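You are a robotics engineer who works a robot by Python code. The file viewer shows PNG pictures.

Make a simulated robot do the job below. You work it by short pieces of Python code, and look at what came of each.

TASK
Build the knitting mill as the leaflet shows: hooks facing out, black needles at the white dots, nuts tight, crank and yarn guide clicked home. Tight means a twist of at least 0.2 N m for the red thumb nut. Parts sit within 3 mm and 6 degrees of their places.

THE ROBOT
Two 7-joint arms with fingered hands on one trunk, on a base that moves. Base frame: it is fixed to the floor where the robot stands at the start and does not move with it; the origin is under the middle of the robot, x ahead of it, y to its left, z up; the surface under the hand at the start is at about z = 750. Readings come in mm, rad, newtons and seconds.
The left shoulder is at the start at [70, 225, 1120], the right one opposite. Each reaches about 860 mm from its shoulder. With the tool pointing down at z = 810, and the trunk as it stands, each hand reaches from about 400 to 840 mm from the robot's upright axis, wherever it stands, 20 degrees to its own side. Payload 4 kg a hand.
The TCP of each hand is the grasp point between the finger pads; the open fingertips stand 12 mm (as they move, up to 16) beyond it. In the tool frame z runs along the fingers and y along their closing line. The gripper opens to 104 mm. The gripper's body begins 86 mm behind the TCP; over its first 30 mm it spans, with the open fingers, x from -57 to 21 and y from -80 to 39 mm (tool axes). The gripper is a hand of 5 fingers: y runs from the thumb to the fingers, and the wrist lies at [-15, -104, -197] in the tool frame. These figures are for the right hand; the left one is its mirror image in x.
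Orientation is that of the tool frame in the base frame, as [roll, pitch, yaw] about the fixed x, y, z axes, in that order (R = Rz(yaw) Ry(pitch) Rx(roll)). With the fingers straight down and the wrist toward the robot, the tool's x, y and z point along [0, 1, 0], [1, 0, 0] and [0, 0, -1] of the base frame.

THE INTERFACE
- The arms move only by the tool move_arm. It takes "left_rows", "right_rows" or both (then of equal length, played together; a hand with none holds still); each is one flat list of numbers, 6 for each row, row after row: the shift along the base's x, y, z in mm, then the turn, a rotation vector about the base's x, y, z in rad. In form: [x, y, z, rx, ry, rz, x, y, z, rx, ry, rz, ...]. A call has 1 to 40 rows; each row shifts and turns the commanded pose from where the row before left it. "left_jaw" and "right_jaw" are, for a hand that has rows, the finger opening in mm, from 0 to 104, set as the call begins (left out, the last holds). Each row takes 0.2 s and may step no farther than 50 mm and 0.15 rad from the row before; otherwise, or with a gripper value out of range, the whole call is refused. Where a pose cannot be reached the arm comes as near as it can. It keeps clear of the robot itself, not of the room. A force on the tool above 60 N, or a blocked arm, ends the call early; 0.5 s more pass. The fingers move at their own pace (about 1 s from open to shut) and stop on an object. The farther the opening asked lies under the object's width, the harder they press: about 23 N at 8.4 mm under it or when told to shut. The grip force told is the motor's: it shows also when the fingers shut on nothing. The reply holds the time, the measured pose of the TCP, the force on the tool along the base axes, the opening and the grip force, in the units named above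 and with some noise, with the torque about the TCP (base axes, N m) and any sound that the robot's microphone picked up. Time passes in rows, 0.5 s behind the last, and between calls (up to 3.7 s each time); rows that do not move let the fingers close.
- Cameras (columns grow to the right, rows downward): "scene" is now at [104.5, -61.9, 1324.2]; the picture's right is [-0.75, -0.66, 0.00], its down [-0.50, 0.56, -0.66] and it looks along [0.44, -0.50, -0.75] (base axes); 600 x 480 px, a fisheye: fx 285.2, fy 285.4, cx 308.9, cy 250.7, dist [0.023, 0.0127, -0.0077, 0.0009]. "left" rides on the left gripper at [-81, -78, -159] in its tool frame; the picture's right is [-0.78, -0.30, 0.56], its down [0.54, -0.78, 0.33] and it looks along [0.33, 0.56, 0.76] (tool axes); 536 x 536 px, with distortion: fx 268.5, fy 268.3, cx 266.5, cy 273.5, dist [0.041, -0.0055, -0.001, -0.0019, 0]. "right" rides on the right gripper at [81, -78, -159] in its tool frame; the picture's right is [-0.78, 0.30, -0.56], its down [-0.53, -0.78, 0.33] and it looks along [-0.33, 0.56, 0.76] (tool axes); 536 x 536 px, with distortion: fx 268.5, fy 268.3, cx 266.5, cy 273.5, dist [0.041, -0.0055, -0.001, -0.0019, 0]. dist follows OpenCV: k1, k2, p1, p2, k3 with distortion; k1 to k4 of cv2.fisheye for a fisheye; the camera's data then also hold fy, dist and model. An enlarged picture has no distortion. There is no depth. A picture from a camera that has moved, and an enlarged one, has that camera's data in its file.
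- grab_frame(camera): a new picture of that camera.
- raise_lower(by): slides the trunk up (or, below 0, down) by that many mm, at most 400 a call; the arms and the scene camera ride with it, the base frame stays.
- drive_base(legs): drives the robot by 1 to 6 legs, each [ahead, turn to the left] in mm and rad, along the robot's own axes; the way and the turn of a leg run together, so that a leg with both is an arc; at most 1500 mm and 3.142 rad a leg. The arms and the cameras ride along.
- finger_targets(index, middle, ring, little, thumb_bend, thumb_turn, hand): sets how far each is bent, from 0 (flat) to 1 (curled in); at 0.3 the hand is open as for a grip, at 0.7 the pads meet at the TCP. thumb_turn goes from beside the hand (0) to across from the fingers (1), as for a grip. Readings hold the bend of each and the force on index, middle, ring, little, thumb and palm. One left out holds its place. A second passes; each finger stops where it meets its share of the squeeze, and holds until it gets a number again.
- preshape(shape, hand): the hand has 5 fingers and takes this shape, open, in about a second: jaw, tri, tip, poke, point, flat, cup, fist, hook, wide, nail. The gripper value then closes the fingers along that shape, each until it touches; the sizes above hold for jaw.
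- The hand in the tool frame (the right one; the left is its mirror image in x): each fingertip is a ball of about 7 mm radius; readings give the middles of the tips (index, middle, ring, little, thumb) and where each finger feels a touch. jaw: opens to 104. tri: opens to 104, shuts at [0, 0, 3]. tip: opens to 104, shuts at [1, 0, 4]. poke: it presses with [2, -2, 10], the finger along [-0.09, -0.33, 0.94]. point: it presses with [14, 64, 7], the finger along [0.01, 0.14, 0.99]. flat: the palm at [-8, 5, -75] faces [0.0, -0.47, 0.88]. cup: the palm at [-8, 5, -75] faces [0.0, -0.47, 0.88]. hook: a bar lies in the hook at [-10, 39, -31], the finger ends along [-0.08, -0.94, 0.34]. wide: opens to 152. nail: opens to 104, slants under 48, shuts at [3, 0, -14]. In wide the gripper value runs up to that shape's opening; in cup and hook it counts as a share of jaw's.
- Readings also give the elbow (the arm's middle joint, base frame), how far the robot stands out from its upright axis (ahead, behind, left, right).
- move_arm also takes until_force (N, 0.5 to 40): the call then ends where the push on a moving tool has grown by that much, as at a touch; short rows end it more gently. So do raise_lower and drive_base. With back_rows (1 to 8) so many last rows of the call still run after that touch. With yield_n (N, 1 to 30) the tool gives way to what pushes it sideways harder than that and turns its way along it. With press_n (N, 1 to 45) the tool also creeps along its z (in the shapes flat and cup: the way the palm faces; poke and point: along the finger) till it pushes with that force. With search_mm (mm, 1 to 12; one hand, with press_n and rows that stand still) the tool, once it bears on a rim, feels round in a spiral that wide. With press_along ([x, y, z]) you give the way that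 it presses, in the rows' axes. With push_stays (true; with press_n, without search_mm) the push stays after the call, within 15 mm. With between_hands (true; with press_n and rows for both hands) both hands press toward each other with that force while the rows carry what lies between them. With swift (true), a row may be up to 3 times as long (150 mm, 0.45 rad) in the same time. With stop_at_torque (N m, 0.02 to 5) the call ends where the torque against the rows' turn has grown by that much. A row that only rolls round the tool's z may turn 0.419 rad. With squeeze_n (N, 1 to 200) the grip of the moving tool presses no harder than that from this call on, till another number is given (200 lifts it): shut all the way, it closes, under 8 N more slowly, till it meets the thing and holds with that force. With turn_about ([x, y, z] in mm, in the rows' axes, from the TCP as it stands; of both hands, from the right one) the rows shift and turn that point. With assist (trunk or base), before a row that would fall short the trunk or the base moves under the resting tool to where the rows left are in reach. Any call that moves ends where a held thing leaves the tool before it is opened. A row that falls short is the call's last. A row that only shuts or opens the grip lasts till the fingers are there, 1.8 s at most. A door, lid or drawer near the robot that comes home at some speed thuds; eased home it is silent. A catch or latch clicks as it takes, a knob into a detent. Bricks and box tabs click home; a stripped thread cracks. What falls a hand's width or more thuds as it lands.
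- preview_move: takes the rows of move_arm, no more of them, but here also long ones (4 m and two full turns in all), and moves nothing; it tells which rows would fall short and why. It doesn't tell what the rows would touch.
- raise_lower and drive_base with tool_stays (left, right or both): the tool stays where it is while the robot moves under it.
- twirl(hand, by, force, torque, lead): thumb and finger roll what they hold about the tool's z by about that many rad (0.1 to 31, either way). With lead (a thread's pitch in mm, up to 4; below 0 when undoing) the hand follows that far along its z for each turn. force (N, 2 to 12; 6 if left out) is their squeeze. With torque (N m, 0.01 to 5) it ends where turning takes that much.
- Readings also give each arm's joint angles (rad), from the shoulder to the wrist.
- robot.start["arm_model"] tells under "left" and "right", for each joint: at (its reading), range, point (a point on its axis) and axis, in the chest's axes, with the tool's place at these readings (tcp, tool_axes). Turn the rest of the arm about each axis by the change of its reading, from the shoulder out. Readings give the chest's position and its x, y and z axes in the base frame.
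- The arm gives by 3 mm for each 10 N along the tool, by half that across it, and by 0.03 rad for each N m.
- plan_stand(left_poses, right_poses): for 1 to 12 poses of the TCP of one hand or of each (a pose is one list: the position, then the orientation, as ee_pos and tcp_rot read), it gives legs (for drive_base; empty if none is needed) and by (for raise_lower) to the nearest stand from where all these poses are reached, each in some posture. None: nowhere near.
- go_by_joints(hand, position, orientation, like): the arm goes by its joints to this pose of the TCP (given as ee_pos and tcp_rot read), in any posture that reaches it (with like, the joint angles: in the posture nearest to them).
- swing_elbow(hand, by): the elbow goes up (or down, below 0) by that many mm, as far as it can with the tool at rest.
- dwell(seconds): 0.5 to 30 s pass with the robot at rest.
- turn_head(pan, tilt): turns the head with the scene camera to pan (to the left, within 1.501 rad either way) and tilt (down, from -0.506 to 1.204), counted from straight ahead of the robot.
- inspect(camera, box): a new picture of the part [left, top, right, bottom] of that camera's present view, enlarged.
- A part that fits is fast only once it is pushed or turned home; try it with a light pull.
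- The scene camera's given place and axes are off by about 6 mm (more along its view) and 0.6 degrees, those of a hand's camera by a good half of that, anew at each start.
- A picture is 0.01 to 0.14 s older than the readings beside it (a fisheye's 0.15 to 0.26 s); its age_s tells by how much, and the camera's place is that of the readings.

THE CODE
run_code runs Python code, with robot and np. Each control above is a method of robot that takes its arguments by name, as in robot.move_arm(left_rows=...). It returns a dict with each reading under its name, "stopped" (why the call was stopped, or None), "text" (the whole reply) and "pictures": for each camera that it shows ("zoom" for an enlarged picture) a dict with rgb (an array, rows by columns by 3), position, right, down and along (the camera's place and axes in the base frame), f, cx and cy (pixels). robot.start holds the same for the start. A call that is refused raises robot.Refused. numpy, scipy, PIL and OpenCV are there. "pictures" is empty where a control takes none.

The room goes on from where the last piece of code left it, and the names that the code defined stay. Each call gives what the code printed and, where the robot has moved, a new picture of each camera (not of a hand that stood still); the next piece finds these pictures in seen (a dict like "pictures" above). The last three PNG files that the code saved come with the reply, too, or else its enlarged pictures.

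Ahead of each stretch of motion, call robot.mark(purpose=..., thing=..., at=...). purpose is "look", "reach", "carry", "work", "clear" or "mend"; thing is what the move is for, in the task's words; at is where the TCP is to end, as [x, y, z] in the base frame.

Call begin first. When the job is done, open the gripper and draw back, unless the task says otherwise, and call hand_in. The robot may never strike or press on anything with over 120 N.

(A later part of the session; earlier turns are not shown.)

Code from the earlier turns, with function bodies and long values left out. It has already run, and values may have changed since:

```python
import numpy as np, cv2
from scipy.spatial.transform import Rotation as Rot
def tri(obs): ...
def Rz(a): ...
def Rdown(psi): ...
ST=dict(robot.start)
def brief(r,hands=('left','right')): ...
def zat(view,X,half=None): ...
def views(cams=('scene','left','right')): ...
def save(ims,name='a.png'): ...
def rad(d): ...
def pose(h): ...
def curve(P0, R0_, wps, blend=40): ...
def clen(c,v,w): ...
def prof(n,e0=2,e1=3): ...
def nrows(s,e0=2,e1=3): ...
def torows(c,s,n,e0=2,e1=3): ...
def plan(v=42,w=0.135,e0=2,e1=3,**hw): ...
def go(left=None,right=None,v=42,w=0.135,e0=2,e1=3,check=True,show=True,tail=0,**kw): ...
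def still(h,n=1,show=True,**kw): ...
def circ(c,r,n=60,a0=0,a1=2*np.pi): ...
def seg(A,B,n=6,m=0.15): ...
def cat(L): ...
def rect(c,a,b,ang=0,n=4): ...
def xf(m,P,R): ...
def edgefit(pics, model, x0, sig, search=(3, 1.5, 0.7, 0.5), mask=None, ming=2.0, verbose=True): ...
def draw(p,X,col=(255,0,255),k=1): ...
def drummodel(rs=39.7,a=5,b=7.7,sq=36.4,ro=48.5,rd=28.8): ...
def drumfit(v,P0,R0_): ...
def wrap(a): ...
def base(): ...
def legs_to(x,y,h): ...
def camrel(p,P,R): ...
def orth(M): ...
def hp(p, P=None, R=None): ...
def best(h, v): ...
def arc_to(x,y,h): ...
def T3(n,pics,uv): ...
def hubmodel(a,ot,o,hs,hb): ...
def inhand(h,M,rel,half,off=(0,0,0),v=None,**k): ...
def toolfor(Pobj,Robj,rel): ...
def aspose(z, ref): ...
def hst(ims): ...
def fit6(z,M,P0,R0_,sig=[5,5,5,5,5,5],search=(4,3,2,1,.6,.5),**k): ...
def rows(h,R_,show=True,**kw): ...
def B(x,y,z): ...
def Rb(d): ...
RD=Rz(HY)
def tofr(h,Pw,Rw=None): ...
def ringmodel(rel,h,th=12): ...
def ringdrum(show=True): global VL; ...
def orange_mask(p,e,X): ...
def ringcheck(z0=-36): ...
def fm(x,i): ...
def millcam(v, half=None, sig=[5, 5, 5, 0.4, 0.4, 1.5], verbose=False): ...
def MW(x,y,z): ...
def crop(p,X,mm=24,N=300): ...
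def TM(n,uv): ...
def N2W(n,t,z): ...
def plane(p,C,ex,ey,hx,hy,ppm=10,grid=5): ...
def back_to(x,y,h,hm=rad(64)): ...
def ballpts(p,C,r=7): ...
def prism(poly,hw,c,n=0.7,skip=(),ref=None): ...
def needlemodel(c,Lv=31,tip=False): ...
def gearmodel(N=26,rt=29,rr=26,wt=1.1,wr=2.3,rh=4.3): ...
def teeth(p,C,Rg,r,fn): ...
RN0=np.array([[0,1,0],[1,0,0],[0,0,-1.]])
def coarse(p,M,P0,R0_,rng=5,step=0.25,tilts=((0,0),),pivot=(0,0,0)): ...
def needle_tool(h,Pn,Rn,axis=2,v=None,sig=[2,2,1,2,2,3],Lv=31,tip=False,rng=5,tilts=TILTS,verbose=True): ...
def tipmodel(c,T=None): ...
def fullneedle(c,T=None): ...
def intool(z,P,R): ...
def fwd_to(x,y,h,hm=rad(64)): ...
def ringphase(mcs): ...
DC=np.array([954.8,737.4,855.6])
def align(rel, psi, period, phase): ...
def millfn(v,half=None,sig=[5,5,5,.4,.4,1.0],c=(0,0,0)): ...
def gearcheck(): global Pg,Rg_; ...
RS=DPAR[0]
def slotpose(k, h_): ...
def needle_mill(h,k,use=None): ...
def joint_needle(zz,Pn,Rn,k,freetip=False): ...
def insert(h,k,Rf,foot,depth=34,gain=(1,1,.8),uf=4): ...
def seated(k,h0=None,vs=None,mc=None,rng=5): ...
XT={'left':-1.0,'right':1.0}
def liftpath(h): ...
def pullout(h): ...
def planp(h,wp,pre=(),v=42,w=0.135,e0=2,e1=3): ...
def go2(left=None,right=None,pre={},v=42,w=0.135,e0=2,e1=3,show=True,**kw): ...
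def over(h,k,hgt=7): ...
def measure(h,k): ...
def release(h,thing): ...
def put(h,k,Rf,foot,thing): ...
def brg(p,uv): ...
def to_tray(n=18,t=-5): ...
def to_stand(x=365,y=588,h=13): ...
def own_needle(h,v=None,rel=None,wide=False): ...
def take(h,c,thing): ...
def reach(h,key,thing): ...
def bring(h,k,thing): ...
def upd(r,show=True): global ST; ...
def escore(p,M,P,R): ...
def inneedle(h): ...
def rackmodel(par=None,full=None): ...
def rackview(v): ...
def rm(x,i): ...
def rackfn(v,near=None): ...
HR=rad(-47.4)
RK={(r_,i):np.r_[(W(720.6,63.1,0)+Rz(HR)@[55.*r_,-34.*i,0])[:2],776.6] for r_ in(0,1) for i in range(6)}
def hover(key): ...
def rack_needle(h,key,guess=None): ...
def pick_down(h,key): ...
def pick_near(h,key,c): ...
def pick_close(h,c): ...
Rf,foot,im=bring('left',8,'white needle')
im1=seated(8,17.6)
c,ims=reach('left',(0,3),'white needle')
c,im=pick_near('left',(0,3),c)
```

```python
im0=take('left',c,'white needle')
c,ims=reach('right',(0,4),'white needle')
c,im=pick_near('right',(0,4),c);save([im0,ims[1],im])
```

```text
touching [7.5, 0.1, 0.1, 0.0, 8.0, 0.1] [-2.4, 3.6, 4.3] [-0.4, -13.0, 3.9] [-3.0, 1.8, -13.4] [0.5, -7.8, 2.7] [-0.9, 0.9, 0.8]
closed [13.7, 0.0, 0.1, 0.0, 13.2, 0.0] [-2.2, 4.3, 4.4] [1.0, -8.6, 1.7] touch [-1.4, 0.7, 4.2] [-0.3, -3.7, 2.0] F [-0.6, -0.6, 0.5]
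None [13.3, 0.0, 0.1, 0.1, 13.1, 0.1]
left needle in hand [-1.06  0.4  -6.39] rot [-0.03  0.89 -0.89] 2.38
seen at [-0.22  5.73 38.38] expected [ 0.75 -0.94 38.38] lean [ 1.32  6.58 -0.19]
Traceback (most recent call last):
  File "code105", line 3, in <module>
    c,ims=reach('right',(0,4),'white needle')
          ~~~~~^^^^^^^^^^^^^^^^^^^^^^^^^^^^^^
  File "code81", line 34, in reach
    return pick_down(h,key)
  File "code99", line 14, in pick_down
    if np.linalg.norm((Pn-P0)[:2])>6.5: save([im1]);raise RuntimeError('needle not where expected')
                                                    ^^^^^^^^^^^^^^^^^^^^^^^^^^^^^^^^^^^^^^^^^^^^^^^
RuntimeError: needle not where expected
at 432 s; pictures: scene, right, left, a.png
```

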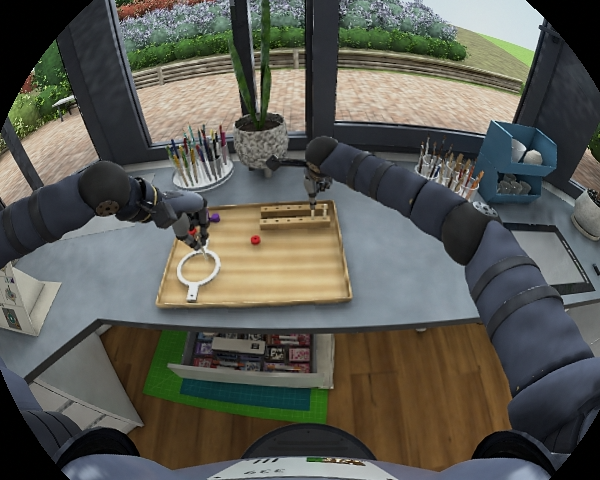

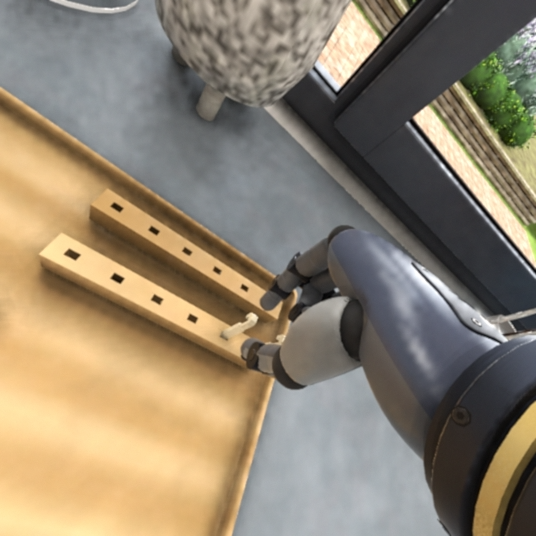

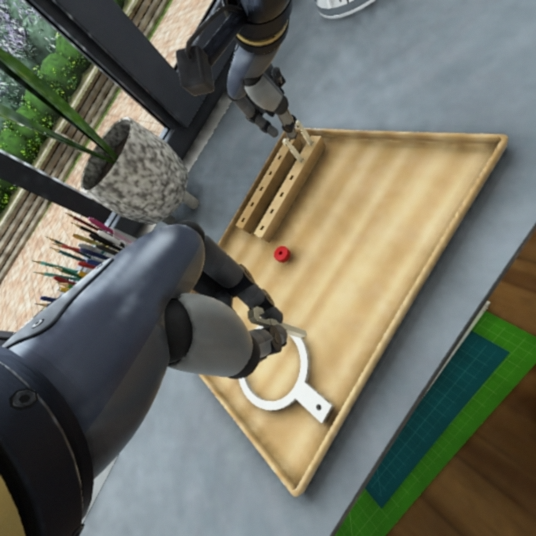

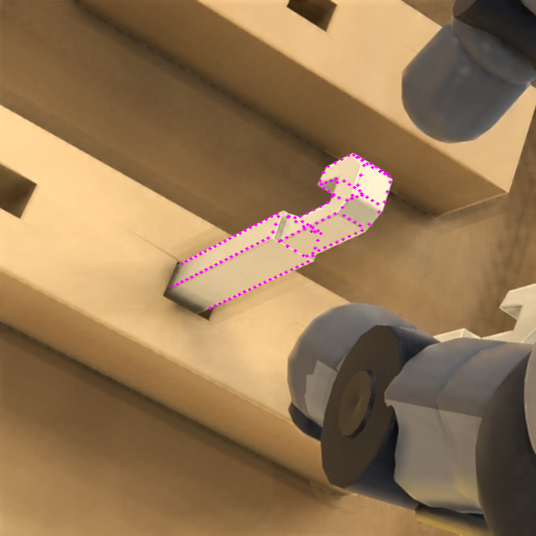

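```python
def grip_pt(Pn,Rn):
    c=Pn+Rn@[0,0,-10];c[1]=(Pn+Rn@[0,0,-32])[1];return c
def pick_down(h,key):
    Pn,Rn,im1,P0=rack_needle(h,key)
    c=grip_pt(Pn,Rn);print('seen at',Pn,'expected',P0,'lean',np.degrees(Rot.from_matrix(RN0.T@Rn).as_rotvec()))
    if np.linalg.norm((c-P0)[:2])>6.5: save([im1]);raise RuntimeError('needle not where expected')
    P,R=pose(h);d=R@np.array([c[0]-XT[h]*0.5,c[1]+0.3,Pn[2]+7.2])
    r=go(**{h:[(P+[d[0],d[1],-10],Rdown(HR),8),(P+d,None)],h+'_jaw':31},v=15,show=False,check=False)
    g=Pn[:2]-c[:2]
    Pn,Rn,im2,P0=rack_needle(h,key,g)
    c=grip_pt(Pn,Rn);print('at grip height',c,'F',r[h+'_ft_force'],r[h+'_finger forces'])
    return c,[im1,im2]
def pick_near(h,key,c):
    if abs(c[0])>4 or abs(c[1])>5: raise RuntimeError('off centre')
    P,R=pose(h);d=R@np.array([c[0]-XT[h]*0.9,c[1]+0.8,0])
    r=rows(h,[d,[0,0,0]],jaw=12,squeeze_n=6,show=False)
    Pn,Rn,im,P0=rack_needle(h,key,(XT[h]*.9,0));c=grip_pt(Pn,Rn)
    print('nearly shut',c,r[h+'_fingertips'][0],r[h+'_fingertips'][4],r[h+'_finger forces'],np.degrees(Rot.from_matrix(RN0.T@Rn).as_rotvec()))
    return c,im
c,ims=pick_down('right',(0,4))
c,im=pick_near('right',(0,4),c);save(ims+[im])
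```

```text
seen at [-0.26  5.77 38.38] expected [ 0.75 -0.94 38.38] lean [ 1.16  6.4  -0.4 ]
at grip height [0.62 1.25 3.03] F [0.3, -0.7, 0.3] [0.0, 0.1, 0.1, 0.0, 0.0, 0.0]
nearly shut [-0.39  1.14  4.36] [0.6, 14.3, 3.0] [-0.5, -13.2, 2.5] [0.0, 0.0, 0.1, 0.0, 0.0, 0.0] [-1.41  2.85  1.37]
at 435 s; pictures: scene, right, a.png
```

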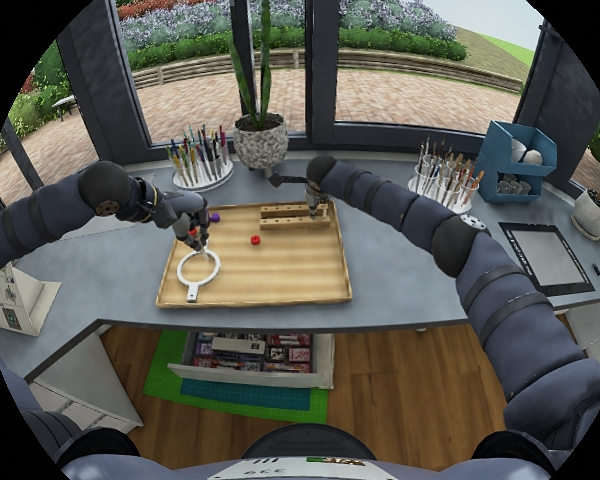

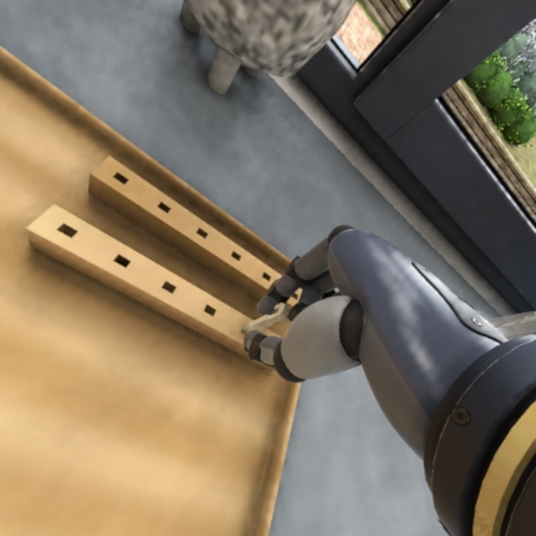

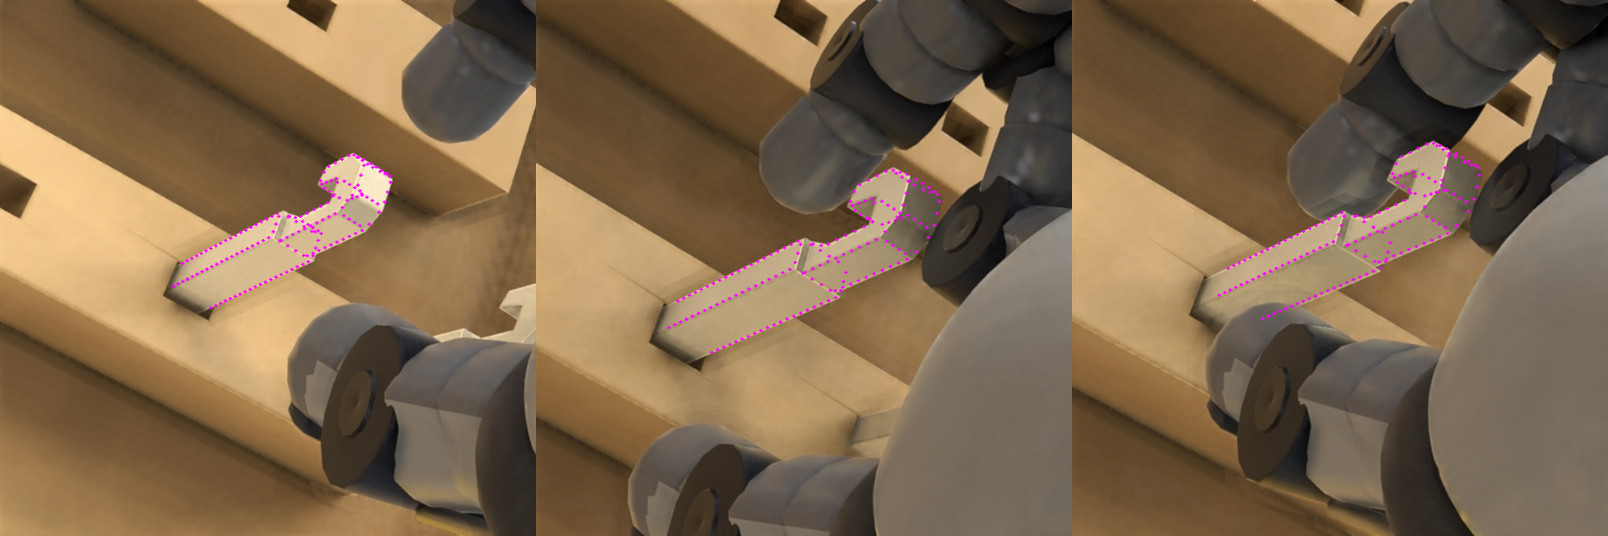

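```python
im0=take('right',c,'white needle')
robot.mark(purpose='carry',thing='white needles',at=MW(*(Rz(rad(150))@[RS,0,14])).tolist())
to_stand(378,588,12)
Rf,foot,im=bring('right',5,'white needle');save([im])
```

```text
touching [4.6, 0.0, 0.1, 0.0, 5.4, 0.0] [1.9, 7.8, 3.6] [-0.3, -8.1, 2.8] [1.9, 3.4, 2.9] [0.3, -2.4, 3.2] [-0.6, 0.8, -0.3]
closed [12.7, 0.0, 0.0, 0.0, 13.3, 0.0] [2.1, 5.4, 4.7] [-0.1, -7.2, 2.7] touch [0.8, 2.1, 3.1] [-0.3, -1.2, 3.0] F [-0.3, -0.2, 1.2]
None [11.9, 0.1, 0.0, 0.1, 11.8, 0.0]
right needle in hand [ 1.21  2.43 -5.68] rot [-2.62 -2.26 -2.91] 2.18
at stand [363.1, 597.1, 1122.1] 13.8 None
right needle in hand [ 4.16 -3.46 -5.67] rot [-1.37  4.17 13.35] 2.06
None [1.37, 0.291, -1.281, 1.199, 1.639, -1.073, -0.468]
right needle in hand [ 3.67 -4.49 -5.65] rot [-0.43  3.13  6.64] 1.83
coarse [ 1.29 -0.99 -1.78] [3.28 3.09 2.  ]
pair [ 0.96 -5.76  6.29] [1.24 1.24]
fit [-32.6   15.55  68.05   0.45   0.4    1.99] sd [0.02 0.02 0.03 0.04 0.03 0.22] n 560 inl 180
foot off (radial,tangential,height) [-2.22  3.77 12.68] rot err deg [ 1.04 -1.61 -4.49]
at 453 s; pictures: scene, right, left, a.png
```

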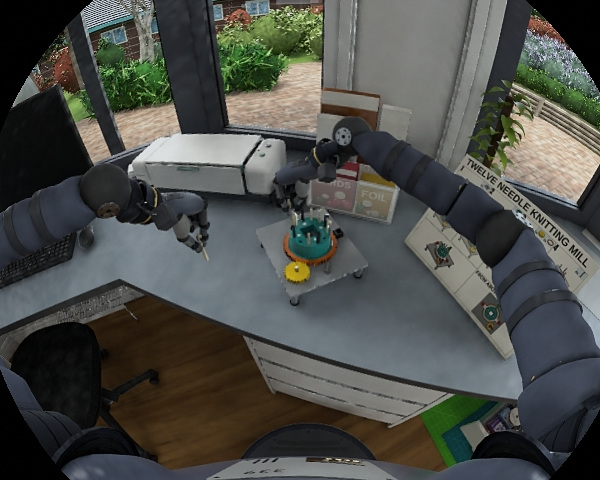

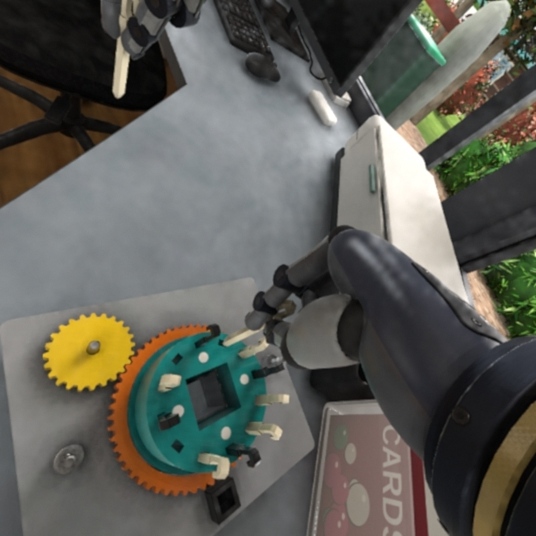

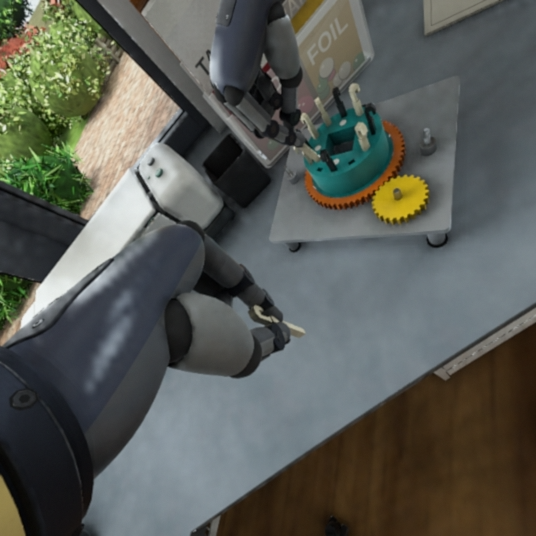

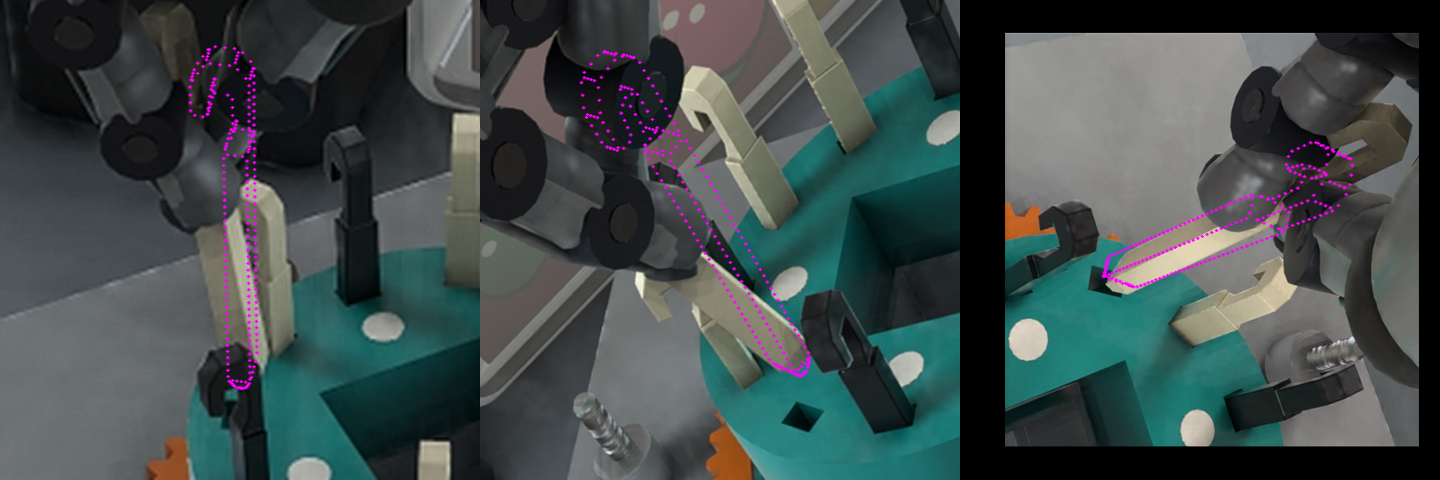

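```python
brief(dict(ST,text=''),['right']);print(ST['right_fingertips'],ST['right_touch'],ST['right_bend'])
vs=views();P,R=pose('right');mc={v:millfn(v) for v in vs}
ZZ=[mc[v](zat(v,P+R@[0,0,10],45 if v[0]!='s' else 50)) for v in vs]
Cm=RD.T@(P+R@[0,0,10]-DC);ZC=[crop(z,Cm,48,640) for z in ZZ]
save([np.clip(z['rgb']*1.4,0,255).astype(np.uint8) for z in ZC])
```

```text
t=453.5 stopped=None base=[366.4, 599.4, 0.243] chest=[363.3, 596.0, 1120.9]
 right: [953.6, 781.1, 912.6] yaw=86.9 tilt=4.4 F=[0.2, 0.3, 0.0] T=[0.0, -0.03, 0.02] gap=0.2 grip=14.1 ff=[10.7, 0.1, 0.0, 0.0, 11.1, 0.0] q=[1.37, 0.29, -1.28, 1.2, 1.64, -1.07, -0.47]
 
[[6.9, -1.5, 1.4], [-7.2, -2.1, -59.1], [-25.4, -3.5, -66.5], [-37.5, -6.0, -70.7], [-6.7, 0.6, -1.0]] [[3.4, -3.5, 0.8], None, None, None, [-3.5, 0.5, -7.1]] [0.73, 1.0, 1.0, 1.0, 0.72, 1.0]
at 453 s; pictures: a.png
```

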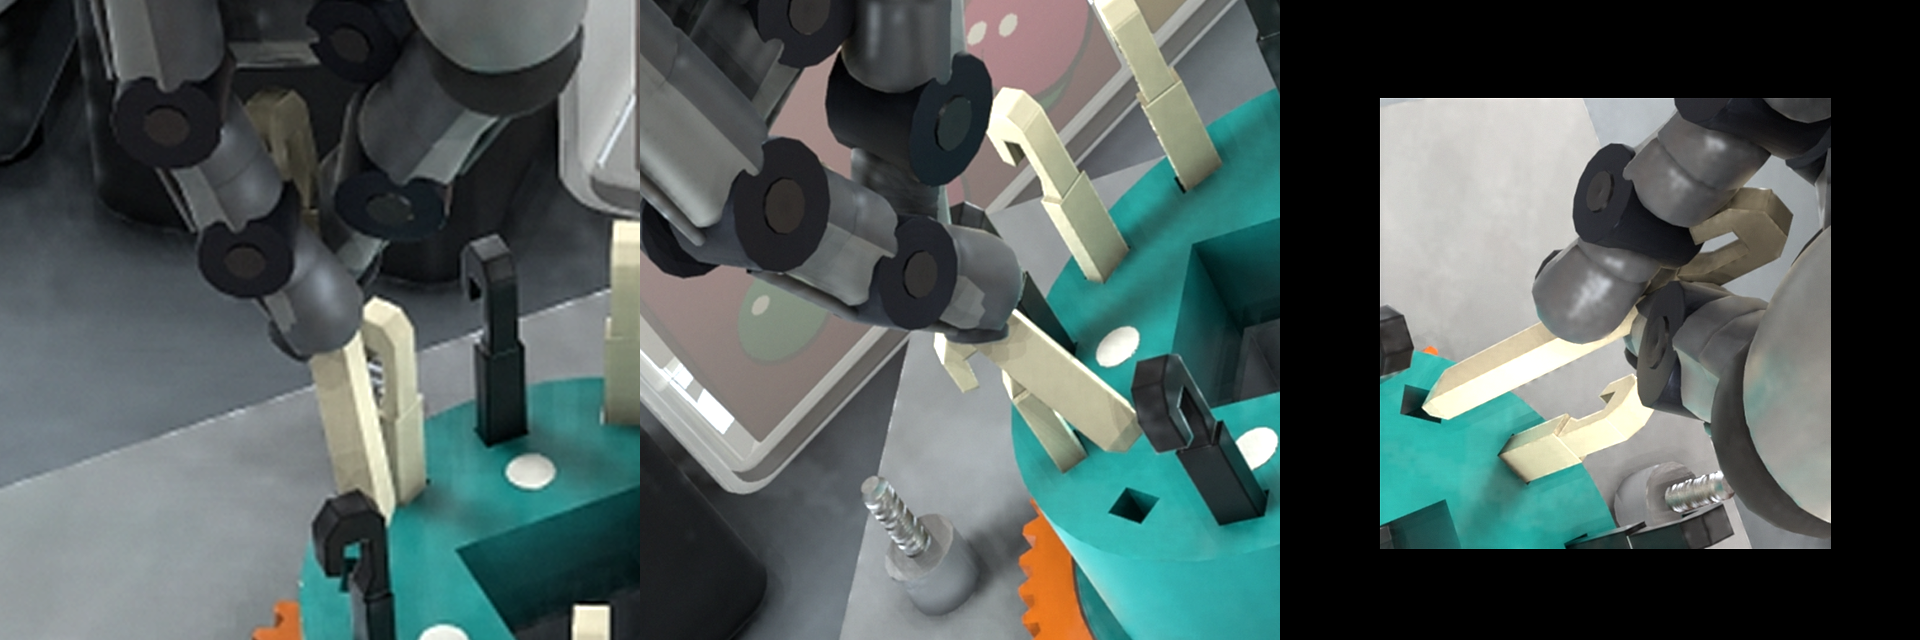

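```python
Ft,e=tri([(ZC[0],378,520),(ZC[1],490,440),(ZC[2],152,405)]);Hd,e2=tri([(ZC[0],280,95),(ZC[2],495,203)]);print(Ft,e,Hd,e2,np.linalg.norm(Hd-Ft))
ax=(Hd-Ft)/np.linalg.norm(Hd-Ft);res=[]
for a in range(0,360,15):
    xh=np.array([np.cos(rad(a)),np.sin(rad(a)),0]);up=(Hd-xh*2.5-Ft);up/=np.linalg.norm(up);xh-=up*(xh@up);xh/=np.linalg.norm(xh);R1=np.stack([xh,np.cross(up,xh),up],1);P1=Ft+up*54.4
    s=[coarse(z,fullneedle(R1.T@(z['position']-P1)),P1,R1,1.5,0.3,tilts=[(i,j) for i in(-1.5,0,1.5) for j in(-1.5,0,1.5)],pivot=(0,0,-40))[2] for z in ZZ];res.append((sum(s),a,P1,R1,s))
res.sort(key=lambda t:-t[0]);print([(round(t[0],2),t[1]) for t in res[:8]])
s,a,P1,R1,_=res[0]
def nm(x,i): return xf(fullneedle(R1.T@(ZZ[i]['position']-P1)),x[:3],Rot.from_rotvec(rad(x[3:])).as_matrix()@R1)
x=edgefit(ZZ,nm,np.r_[P1,0,0,0],[2,2,2,3,3,10],search=(2,1.5,1,.6,.4),ming=1)
Pf=x[:3];Rf=Rot.from_rotvec(rad(x[3:])).as_matrix()@R1
print('hook heading (mill)',np.degrees(np.arctan2(Rf[1,0],Rf[0,0])),'axis',Rf[:,2]*57.3)
Pw=DC+RD@Pf;print('in tool',R.T@(Pw-P),(R.T@RD@Rf).round(2).tolist())
save([draw(dict(z,rgb=np.clip(z['rgb']*1.4,0,255).astype(np.uint8)),nm(x,i)[0]) for i,z in enumerate(ZC)])
```

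```text
[-32.87  14.93  13.79] [1.23 0.8  0.59] [-38.66  27.9   90.63] [0.21 0.21] 78.14303460060817
[(np.float64(6.44), 210), (np.float64(6.14), 225), (np.float64(6.13), 45), (np.float64(6.11), 195), (np.float64(6.05), 30), (np.float64(6.04), 240), (np.float64(6.04), 180), (np.float64(6.0), 150)]
fit [-35.14  26.05  65.59  -1.02   1.63   2.61] sd [0.01 0.02 0.03 0.04 0.04 0.17] n 608 inl 260
hook heading (mill) -147.91379430376895 axis [-1.55 11.32 56.15]
in tool [ 1.82  0.46 -8.52] [[0.97, 0.24, -0.09], [0.26, -0.94, 0.22], [-0.03, -0.24, -0.97]]
at 453 s; pictures: a.png
```

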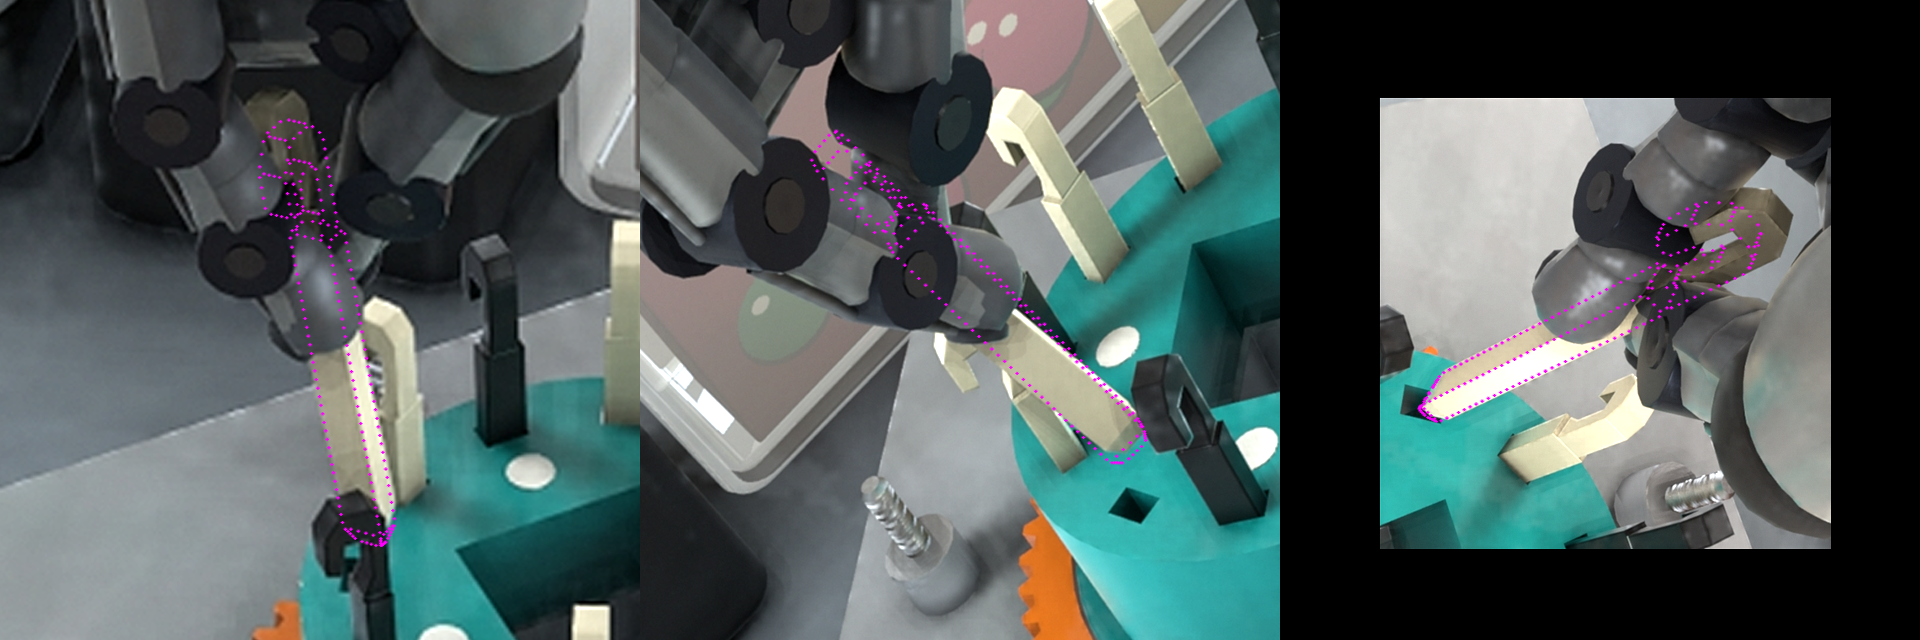

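```python
res=[]
for dz in np.arange(0,9,1.0):
  for da in(-16,-8,0,8,16):
    R1=Rf@Rz(rad(da));P1=Pf+Rf[:,2]*dz
    cs_=[coarse(z,fullneedle(R1.T@(z['position']-P1)),P1,R1,1.2,0.3,tilts=[(i,j) for i in(-1.5,0,1.5) for j in(-1.5,0,1.5)],pivot=(0,0,-35)) for z in ZZ];res.append((sum(c_[2] for c_ in cs_),dz,da,P1,R1))
res.sort(key=lambda t:-t[0]);print([(round(t[0],2),t[1],t[2]) for t in res[:8]])
s,dz,da,P1,R1=res[0]
x=edgefit(ZZ,nm,np.r_[P1,0,0,0],[2,2,1,3,3,10],search=(1.5,1,.6,.4),ming=1)
Pf=x[:3];Rf=Rot.from_rotvec(rad(x[3:])).as_matrix()@R1
print('hook heading (mill)',np.degrees(np.arctan2(Rf[1,0],Rf[0,0])),'axis',Rf[:,2]*57.3,'foot',Pf-Rf[:,2]*55.4)
Pw=DC+RD@Pf;print('in tool',R.T@(Pw-P),(R.T@RD@Rf).round(2).tolist())
save([draw(dict(z,rgb=np.clip(z['rgb']*1.4,0,255).astype(np.uint8)),nm(x,i)[0]) for i,z in enumerate(ZC)])
```

```text
[(np.float64(6.49), np.float64(0.0), 0), (np.float64(6.43), np.float64(1.0), 0), (np.float64(6.41), np.float64(2.0), 0), (np.float64(6.38), np.float64(3.0), 0), (np.float64(6.36), np.float64(4.0), 0), (np.float64(6.3), np.float64(0.0), -8), (np.float64(6.28), np.float64(7.0), 0), (np.float64(6.28), np.float64(5.0), 0)]
fit [-35.13  26.49  64.61  -0.31  -0.08  -0.13] sd [0.01 0.02 0.03 0.04 0.04 0.18] n 602 inl 251
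hook heading (mill) -148.07458165127758 axis [-1.6  11.63 56.08] foot [-33.57  15.24  10.39]
in tool [ 1.45  0.69 -7.54] [[0.96, 0.24, -0.1], [0.26, -0.94, 0.23], [-0.03, -0.24, -0.97]]
at 453 s; pictures: a.png
```

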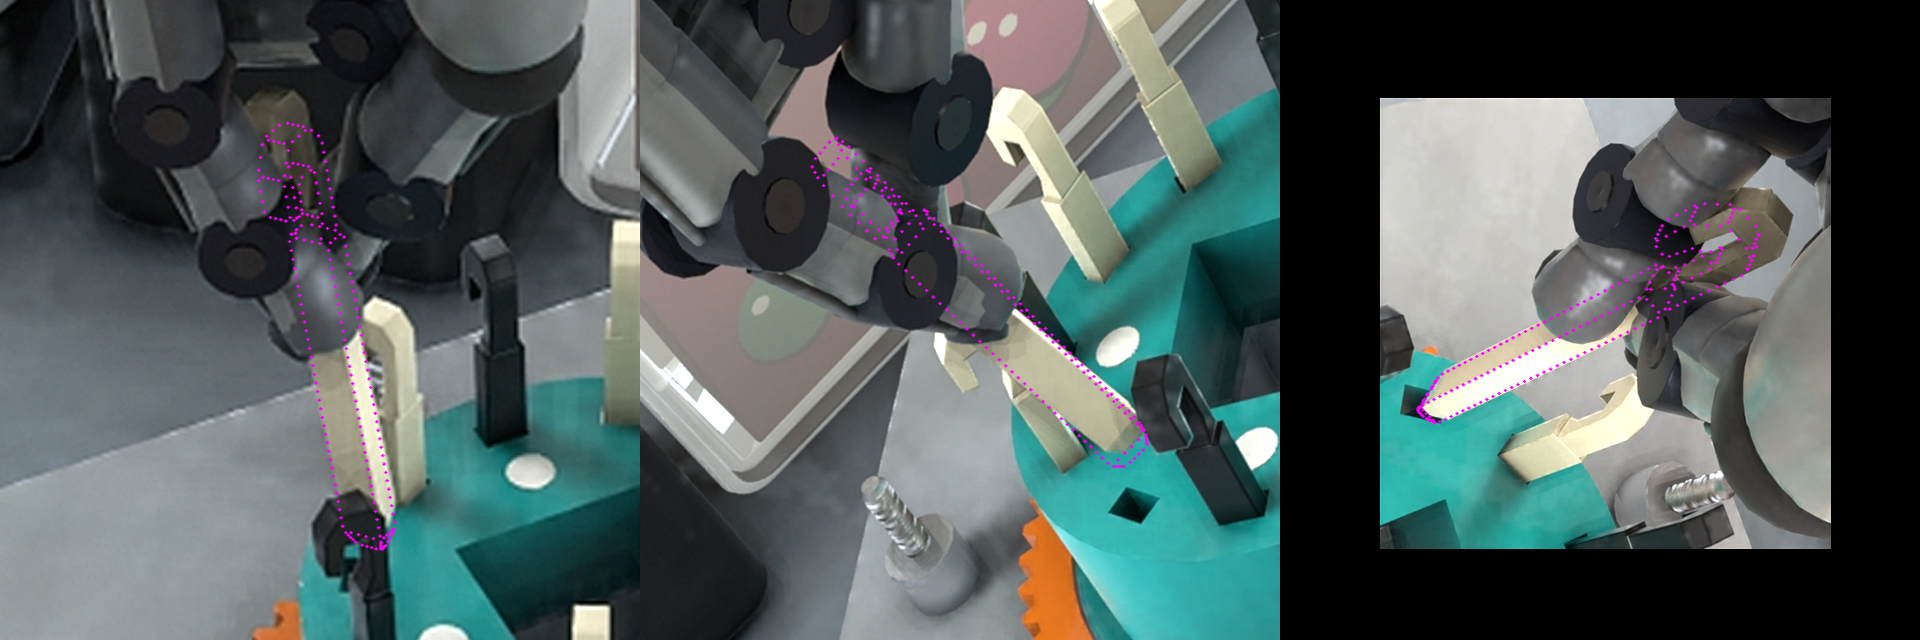

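```python
print([m.Pd for m in mc.values()]);save([m.im for m in mc.values()],'b.png')
E=[crop(ZZ[2],Hd-ax*10,14,480),crop(ZZ[2],Ft+ax*4,10,480),crop(ZZ[1],Ft+ax*4,12,480),crop(ZZ[0],Hd-ax*10,18,480)]
save([np.clip(z['rgb']*g,0,255).astype(np.uint8) for z,g in zip(E,(1.8,1.1,1.4,2.5))])
```

```text
[array([952.76, 737.67, 854.07]), array([953.77, 738.33, 855.56]), array([953.27, 737.24, 857.18])]
at 453 s; pictures: b.png, a.png
```

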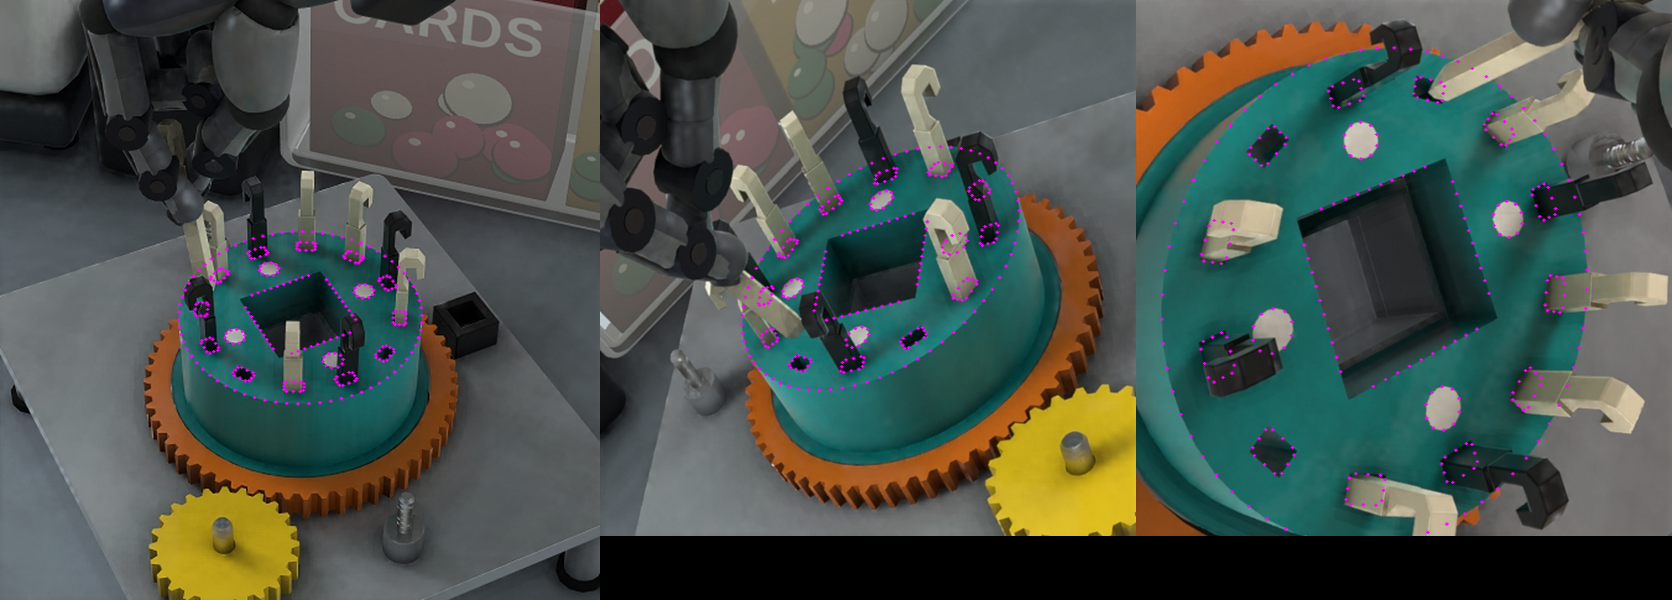

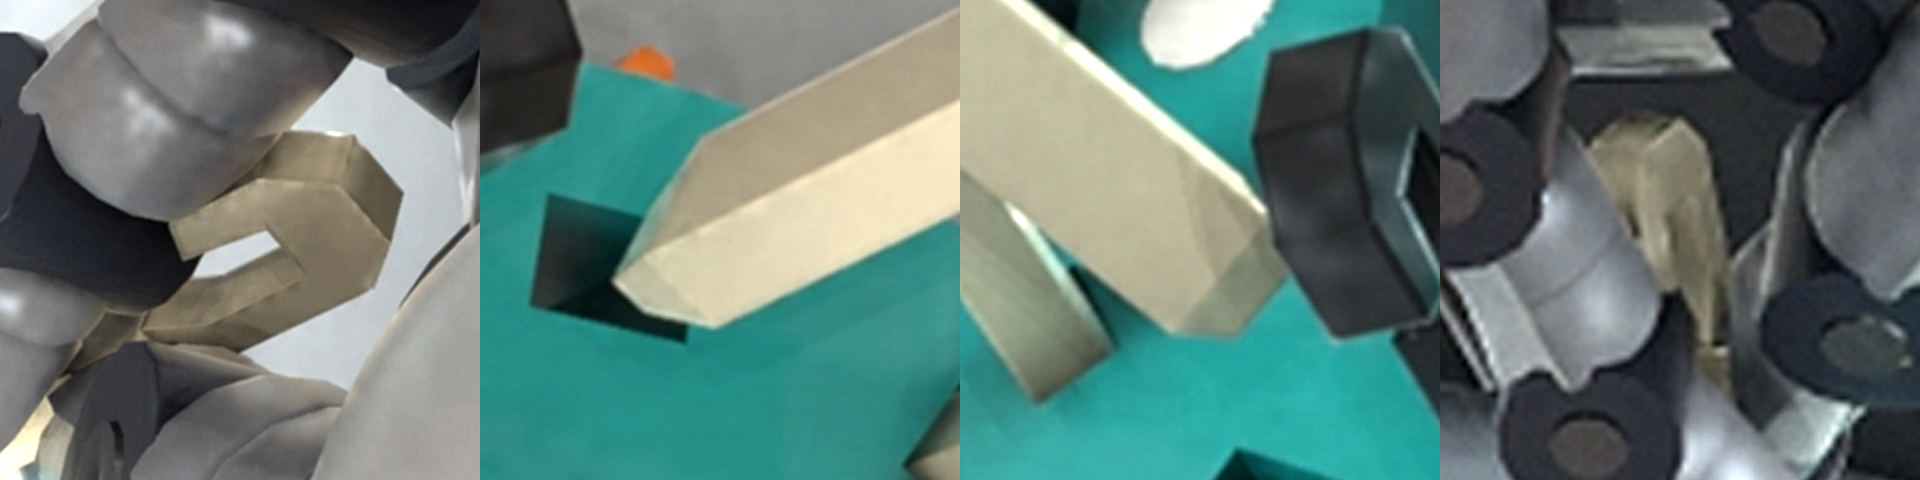

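```python
import inspect as _i
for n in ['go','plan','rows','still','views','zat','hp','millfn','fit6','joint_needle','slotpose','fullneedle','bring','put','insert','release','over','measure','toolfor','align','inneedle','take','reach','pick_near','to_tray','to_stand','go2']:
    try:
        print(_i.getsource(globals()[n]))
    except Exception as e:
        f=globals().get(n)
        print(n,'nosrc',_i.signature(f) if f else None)
```

```text
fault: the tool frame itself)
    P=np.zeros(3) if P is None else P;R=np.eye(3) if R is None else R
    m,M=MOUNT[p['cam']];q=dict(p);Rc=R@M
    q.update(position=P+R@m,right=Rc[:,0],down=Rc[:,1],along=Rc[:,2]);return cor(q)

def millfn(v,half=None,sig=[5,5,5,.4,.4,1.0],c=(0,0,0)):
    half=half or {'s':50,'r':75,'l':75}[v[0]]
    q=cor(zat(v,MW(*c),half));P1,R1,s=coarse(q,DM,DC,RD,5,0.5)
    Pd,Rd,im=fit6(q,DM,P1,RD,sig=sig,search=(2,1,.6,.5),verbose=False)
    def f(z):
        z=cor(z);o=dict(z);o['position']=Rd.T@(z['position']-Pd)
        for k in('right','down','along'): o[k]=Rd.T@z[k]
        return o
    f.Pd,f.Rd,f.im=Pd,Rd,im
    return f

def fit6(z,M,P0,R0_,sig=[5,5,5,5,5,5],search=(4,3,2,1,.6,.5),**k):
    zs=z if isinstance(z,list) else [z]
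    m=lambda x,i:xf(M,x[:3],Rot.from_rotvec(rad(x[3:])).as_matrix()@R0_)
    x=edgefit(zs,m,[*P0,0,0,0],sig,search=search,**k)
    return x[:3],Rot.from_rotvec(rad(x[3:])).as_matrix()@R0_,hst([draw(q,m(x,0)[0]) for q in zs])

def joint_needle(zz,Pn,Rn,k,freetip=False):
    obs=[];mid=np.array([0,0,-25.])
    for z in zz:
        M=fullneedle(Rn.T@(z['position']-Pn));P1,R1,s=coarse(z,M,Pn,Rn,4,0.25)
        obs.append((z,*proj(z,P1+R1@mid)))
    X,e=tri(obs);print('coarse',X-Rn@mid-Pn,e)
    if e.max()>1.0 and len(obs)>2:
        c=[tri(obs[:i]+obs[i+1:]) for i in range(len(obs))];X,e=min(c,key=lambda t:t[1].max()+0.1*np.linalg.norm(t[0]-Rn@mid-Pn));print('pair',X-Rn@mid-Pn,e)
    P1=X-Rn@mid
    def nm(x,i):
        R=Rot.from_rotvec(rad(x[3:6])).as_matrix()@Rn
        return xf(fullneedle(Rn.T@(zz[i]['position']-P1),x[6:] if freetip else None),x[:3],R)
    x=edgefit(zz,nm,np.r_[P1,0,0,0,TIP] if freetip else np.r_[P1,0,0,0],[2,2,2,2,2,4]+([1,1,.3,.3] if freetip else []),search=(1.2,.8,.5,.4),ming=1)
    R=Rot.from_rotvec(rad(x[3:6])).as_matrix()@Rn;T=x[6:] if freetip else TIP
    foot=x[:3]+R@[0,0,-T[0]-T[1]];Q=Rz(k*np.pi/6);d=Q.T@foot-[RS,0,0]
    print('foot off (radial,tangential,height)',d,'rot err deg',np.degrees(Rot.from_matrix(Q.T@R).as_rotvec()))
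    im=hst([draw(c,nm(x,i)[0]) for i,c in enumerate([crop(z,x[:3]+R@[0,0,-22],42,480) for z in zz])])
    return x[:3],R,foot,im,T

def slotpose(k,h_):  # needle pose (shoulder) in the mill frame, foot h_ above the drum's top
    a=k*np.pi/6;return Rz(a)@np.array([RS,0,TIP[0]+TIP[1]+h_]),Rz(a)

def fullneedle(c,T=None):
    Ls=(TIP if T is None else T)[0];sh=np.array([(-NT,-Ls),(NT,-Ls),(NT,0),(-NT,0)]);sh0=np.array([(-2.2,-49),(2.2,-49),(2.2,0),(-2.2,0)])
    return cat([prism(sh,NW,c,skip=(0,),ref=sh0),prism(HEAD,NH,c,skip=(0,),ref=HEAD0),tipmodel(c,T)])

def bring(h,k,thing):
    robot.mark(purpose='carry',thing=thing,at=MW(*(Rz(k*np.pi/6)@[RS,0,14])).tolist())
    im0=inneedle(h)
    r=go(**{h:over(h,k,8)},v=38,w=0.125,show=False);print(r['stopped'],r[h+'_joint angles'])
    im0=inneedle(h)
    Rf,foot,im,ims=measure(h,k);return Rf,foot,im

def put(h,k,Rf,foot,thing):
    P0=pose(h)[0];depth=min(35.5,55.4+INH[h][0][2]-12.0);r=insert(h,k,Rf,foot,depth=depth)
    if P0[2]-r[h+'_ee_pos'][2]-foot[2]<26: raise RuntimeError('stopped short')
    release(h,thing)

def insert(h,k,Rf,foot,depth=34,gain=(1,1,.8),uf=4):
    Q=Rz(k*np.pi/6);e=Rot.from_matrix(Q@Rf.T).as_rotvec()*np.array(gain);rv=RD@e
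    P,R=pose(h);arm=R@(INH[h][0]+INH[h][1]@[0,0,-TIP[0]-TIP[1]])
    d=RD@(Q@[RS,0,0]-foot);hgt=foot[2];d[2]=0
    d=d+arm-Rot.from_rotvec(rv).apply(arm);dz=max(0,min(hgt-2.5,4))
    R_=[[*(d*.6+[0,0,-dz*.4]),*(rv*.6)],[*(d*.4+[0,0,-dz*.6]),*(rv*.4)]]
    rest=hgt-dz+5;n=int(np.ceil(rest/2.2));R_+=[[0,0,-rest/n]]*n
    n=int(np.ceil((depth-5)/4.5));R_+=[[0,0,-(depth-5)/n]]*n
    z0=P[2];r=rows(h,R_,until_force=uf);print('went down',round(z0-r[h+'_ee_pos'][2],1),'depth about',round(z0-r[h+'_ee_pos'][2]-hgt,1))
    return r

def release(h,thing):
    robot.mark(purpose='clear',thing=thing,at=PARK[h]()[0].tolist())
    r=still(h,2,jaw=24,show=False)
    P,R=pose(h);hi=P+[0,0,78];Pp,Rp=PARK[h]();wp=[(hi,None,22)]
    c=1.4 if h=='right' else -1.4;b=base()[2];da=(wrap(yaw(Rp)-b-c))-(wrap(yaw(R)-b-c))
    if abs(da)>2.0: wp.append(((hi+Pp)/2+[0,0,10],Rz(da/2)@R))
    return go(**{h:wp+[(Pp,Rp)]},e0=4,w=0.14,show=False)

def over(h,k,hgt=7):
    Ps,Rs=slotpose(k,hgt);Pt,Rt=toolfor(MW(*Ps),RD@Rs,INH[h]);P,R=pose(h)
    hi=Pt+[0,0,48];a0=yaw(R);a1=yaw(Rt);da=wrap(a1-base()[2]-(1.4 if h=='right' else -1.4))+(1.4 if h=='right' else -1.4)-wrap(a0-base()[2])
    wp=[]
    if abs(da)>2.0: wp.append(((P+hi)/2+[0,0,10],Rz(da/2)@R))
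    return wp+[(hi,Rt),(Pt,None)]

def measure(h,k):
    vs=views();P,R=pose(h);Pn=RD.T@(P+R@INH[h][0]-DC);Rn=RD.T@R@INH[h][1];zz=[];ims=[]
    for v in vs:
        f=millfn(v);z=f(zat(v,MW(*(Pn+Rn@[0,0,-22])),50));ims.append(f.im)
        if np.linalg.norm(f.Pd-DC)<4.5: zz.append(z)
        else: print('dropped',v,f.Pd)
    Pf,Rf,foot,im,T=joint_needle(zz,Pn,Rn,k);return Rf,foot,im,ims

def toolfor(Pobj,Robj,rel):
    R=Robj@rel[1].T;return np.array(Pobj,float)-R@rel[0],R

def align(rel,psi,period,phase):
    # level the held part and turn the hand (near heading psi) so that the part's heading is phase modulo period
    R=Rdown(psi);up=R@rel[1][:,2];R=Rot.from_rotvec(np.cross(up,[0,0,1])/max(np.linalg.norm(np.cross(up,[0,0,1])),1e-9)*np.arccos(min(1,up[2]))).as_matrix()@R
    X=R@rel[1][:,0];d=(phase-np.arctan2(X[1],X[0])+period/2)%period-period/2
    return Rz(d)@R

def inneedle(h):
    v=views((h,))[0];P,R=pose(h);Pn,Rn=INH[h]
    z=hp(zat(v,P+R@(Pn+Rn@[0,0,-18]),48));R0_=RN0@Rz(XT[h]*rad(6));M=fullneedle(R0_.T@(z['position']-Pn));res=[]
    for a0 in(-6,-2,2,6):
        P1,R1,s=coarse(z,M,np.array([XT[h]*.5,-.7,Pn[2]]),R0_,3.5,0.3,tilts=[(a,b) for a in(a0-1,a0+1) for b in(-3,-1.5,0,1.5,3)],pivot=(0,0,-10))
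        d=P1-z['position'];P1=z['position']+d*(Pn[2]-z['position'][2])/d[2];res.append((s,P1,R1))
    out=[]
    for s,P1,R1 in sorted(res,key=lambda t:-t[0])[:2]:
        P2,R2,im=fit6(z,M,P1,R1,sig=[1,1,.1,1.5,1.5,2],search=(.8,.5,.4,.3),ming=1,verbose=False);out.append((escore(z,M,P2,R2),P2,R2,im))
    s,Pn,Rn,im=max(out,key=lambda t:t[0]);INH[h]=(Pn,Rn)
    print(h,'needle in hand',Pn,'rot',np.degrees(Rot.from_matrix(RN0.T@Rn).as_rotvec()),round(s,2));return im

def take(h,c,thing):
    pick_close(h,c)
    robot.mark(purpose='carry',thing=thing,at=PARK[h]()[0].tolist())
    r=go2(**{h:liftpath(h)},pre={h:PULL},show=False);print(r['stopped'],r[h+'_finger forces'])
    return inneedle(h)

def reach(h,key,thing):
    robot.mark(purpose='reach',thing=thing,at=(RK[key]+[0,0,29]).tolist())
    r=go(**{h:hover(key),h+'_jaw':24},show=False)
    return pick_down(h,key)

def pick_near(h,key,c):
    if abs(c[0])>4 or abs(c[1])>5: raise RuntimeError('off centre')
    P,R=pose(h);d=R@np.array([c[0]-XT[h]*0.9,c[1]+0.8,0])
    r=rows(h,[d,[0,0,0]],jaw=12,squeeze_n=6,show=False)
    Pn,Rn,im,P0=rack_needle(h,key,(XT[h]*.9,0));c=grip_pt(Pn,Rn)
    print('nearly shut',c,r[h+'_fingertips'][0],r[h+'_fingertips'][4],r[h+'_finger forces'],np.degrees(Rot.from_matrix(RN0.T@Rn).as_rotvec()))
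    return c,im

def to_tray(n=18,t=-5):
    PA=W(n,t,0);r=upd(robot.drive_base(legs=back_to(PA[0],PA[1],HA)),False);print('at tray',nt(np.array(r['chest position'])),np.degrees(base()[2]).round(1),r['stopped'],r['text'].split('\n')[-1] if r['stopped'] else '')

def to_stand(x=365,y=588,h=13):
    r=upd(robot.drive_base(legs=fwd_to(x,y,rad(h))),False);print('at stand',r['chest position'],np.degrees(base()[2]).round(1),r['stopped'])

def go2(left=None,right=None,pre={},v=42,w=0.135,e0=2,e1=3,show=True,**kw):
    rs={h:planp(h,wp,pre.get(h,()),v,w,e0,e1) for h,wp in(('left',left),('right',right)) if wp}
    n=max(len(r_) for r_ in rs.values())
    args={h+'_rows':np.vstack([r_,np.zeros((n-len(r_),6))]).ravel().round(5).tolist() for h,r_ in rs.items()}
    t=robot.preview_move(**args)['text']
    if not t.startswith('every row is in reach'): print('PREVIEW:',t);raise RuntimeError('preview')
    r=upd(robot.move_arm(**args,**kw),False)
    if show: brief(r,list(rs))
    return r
at 453 s; pictures: none, as the robot has not moved
```

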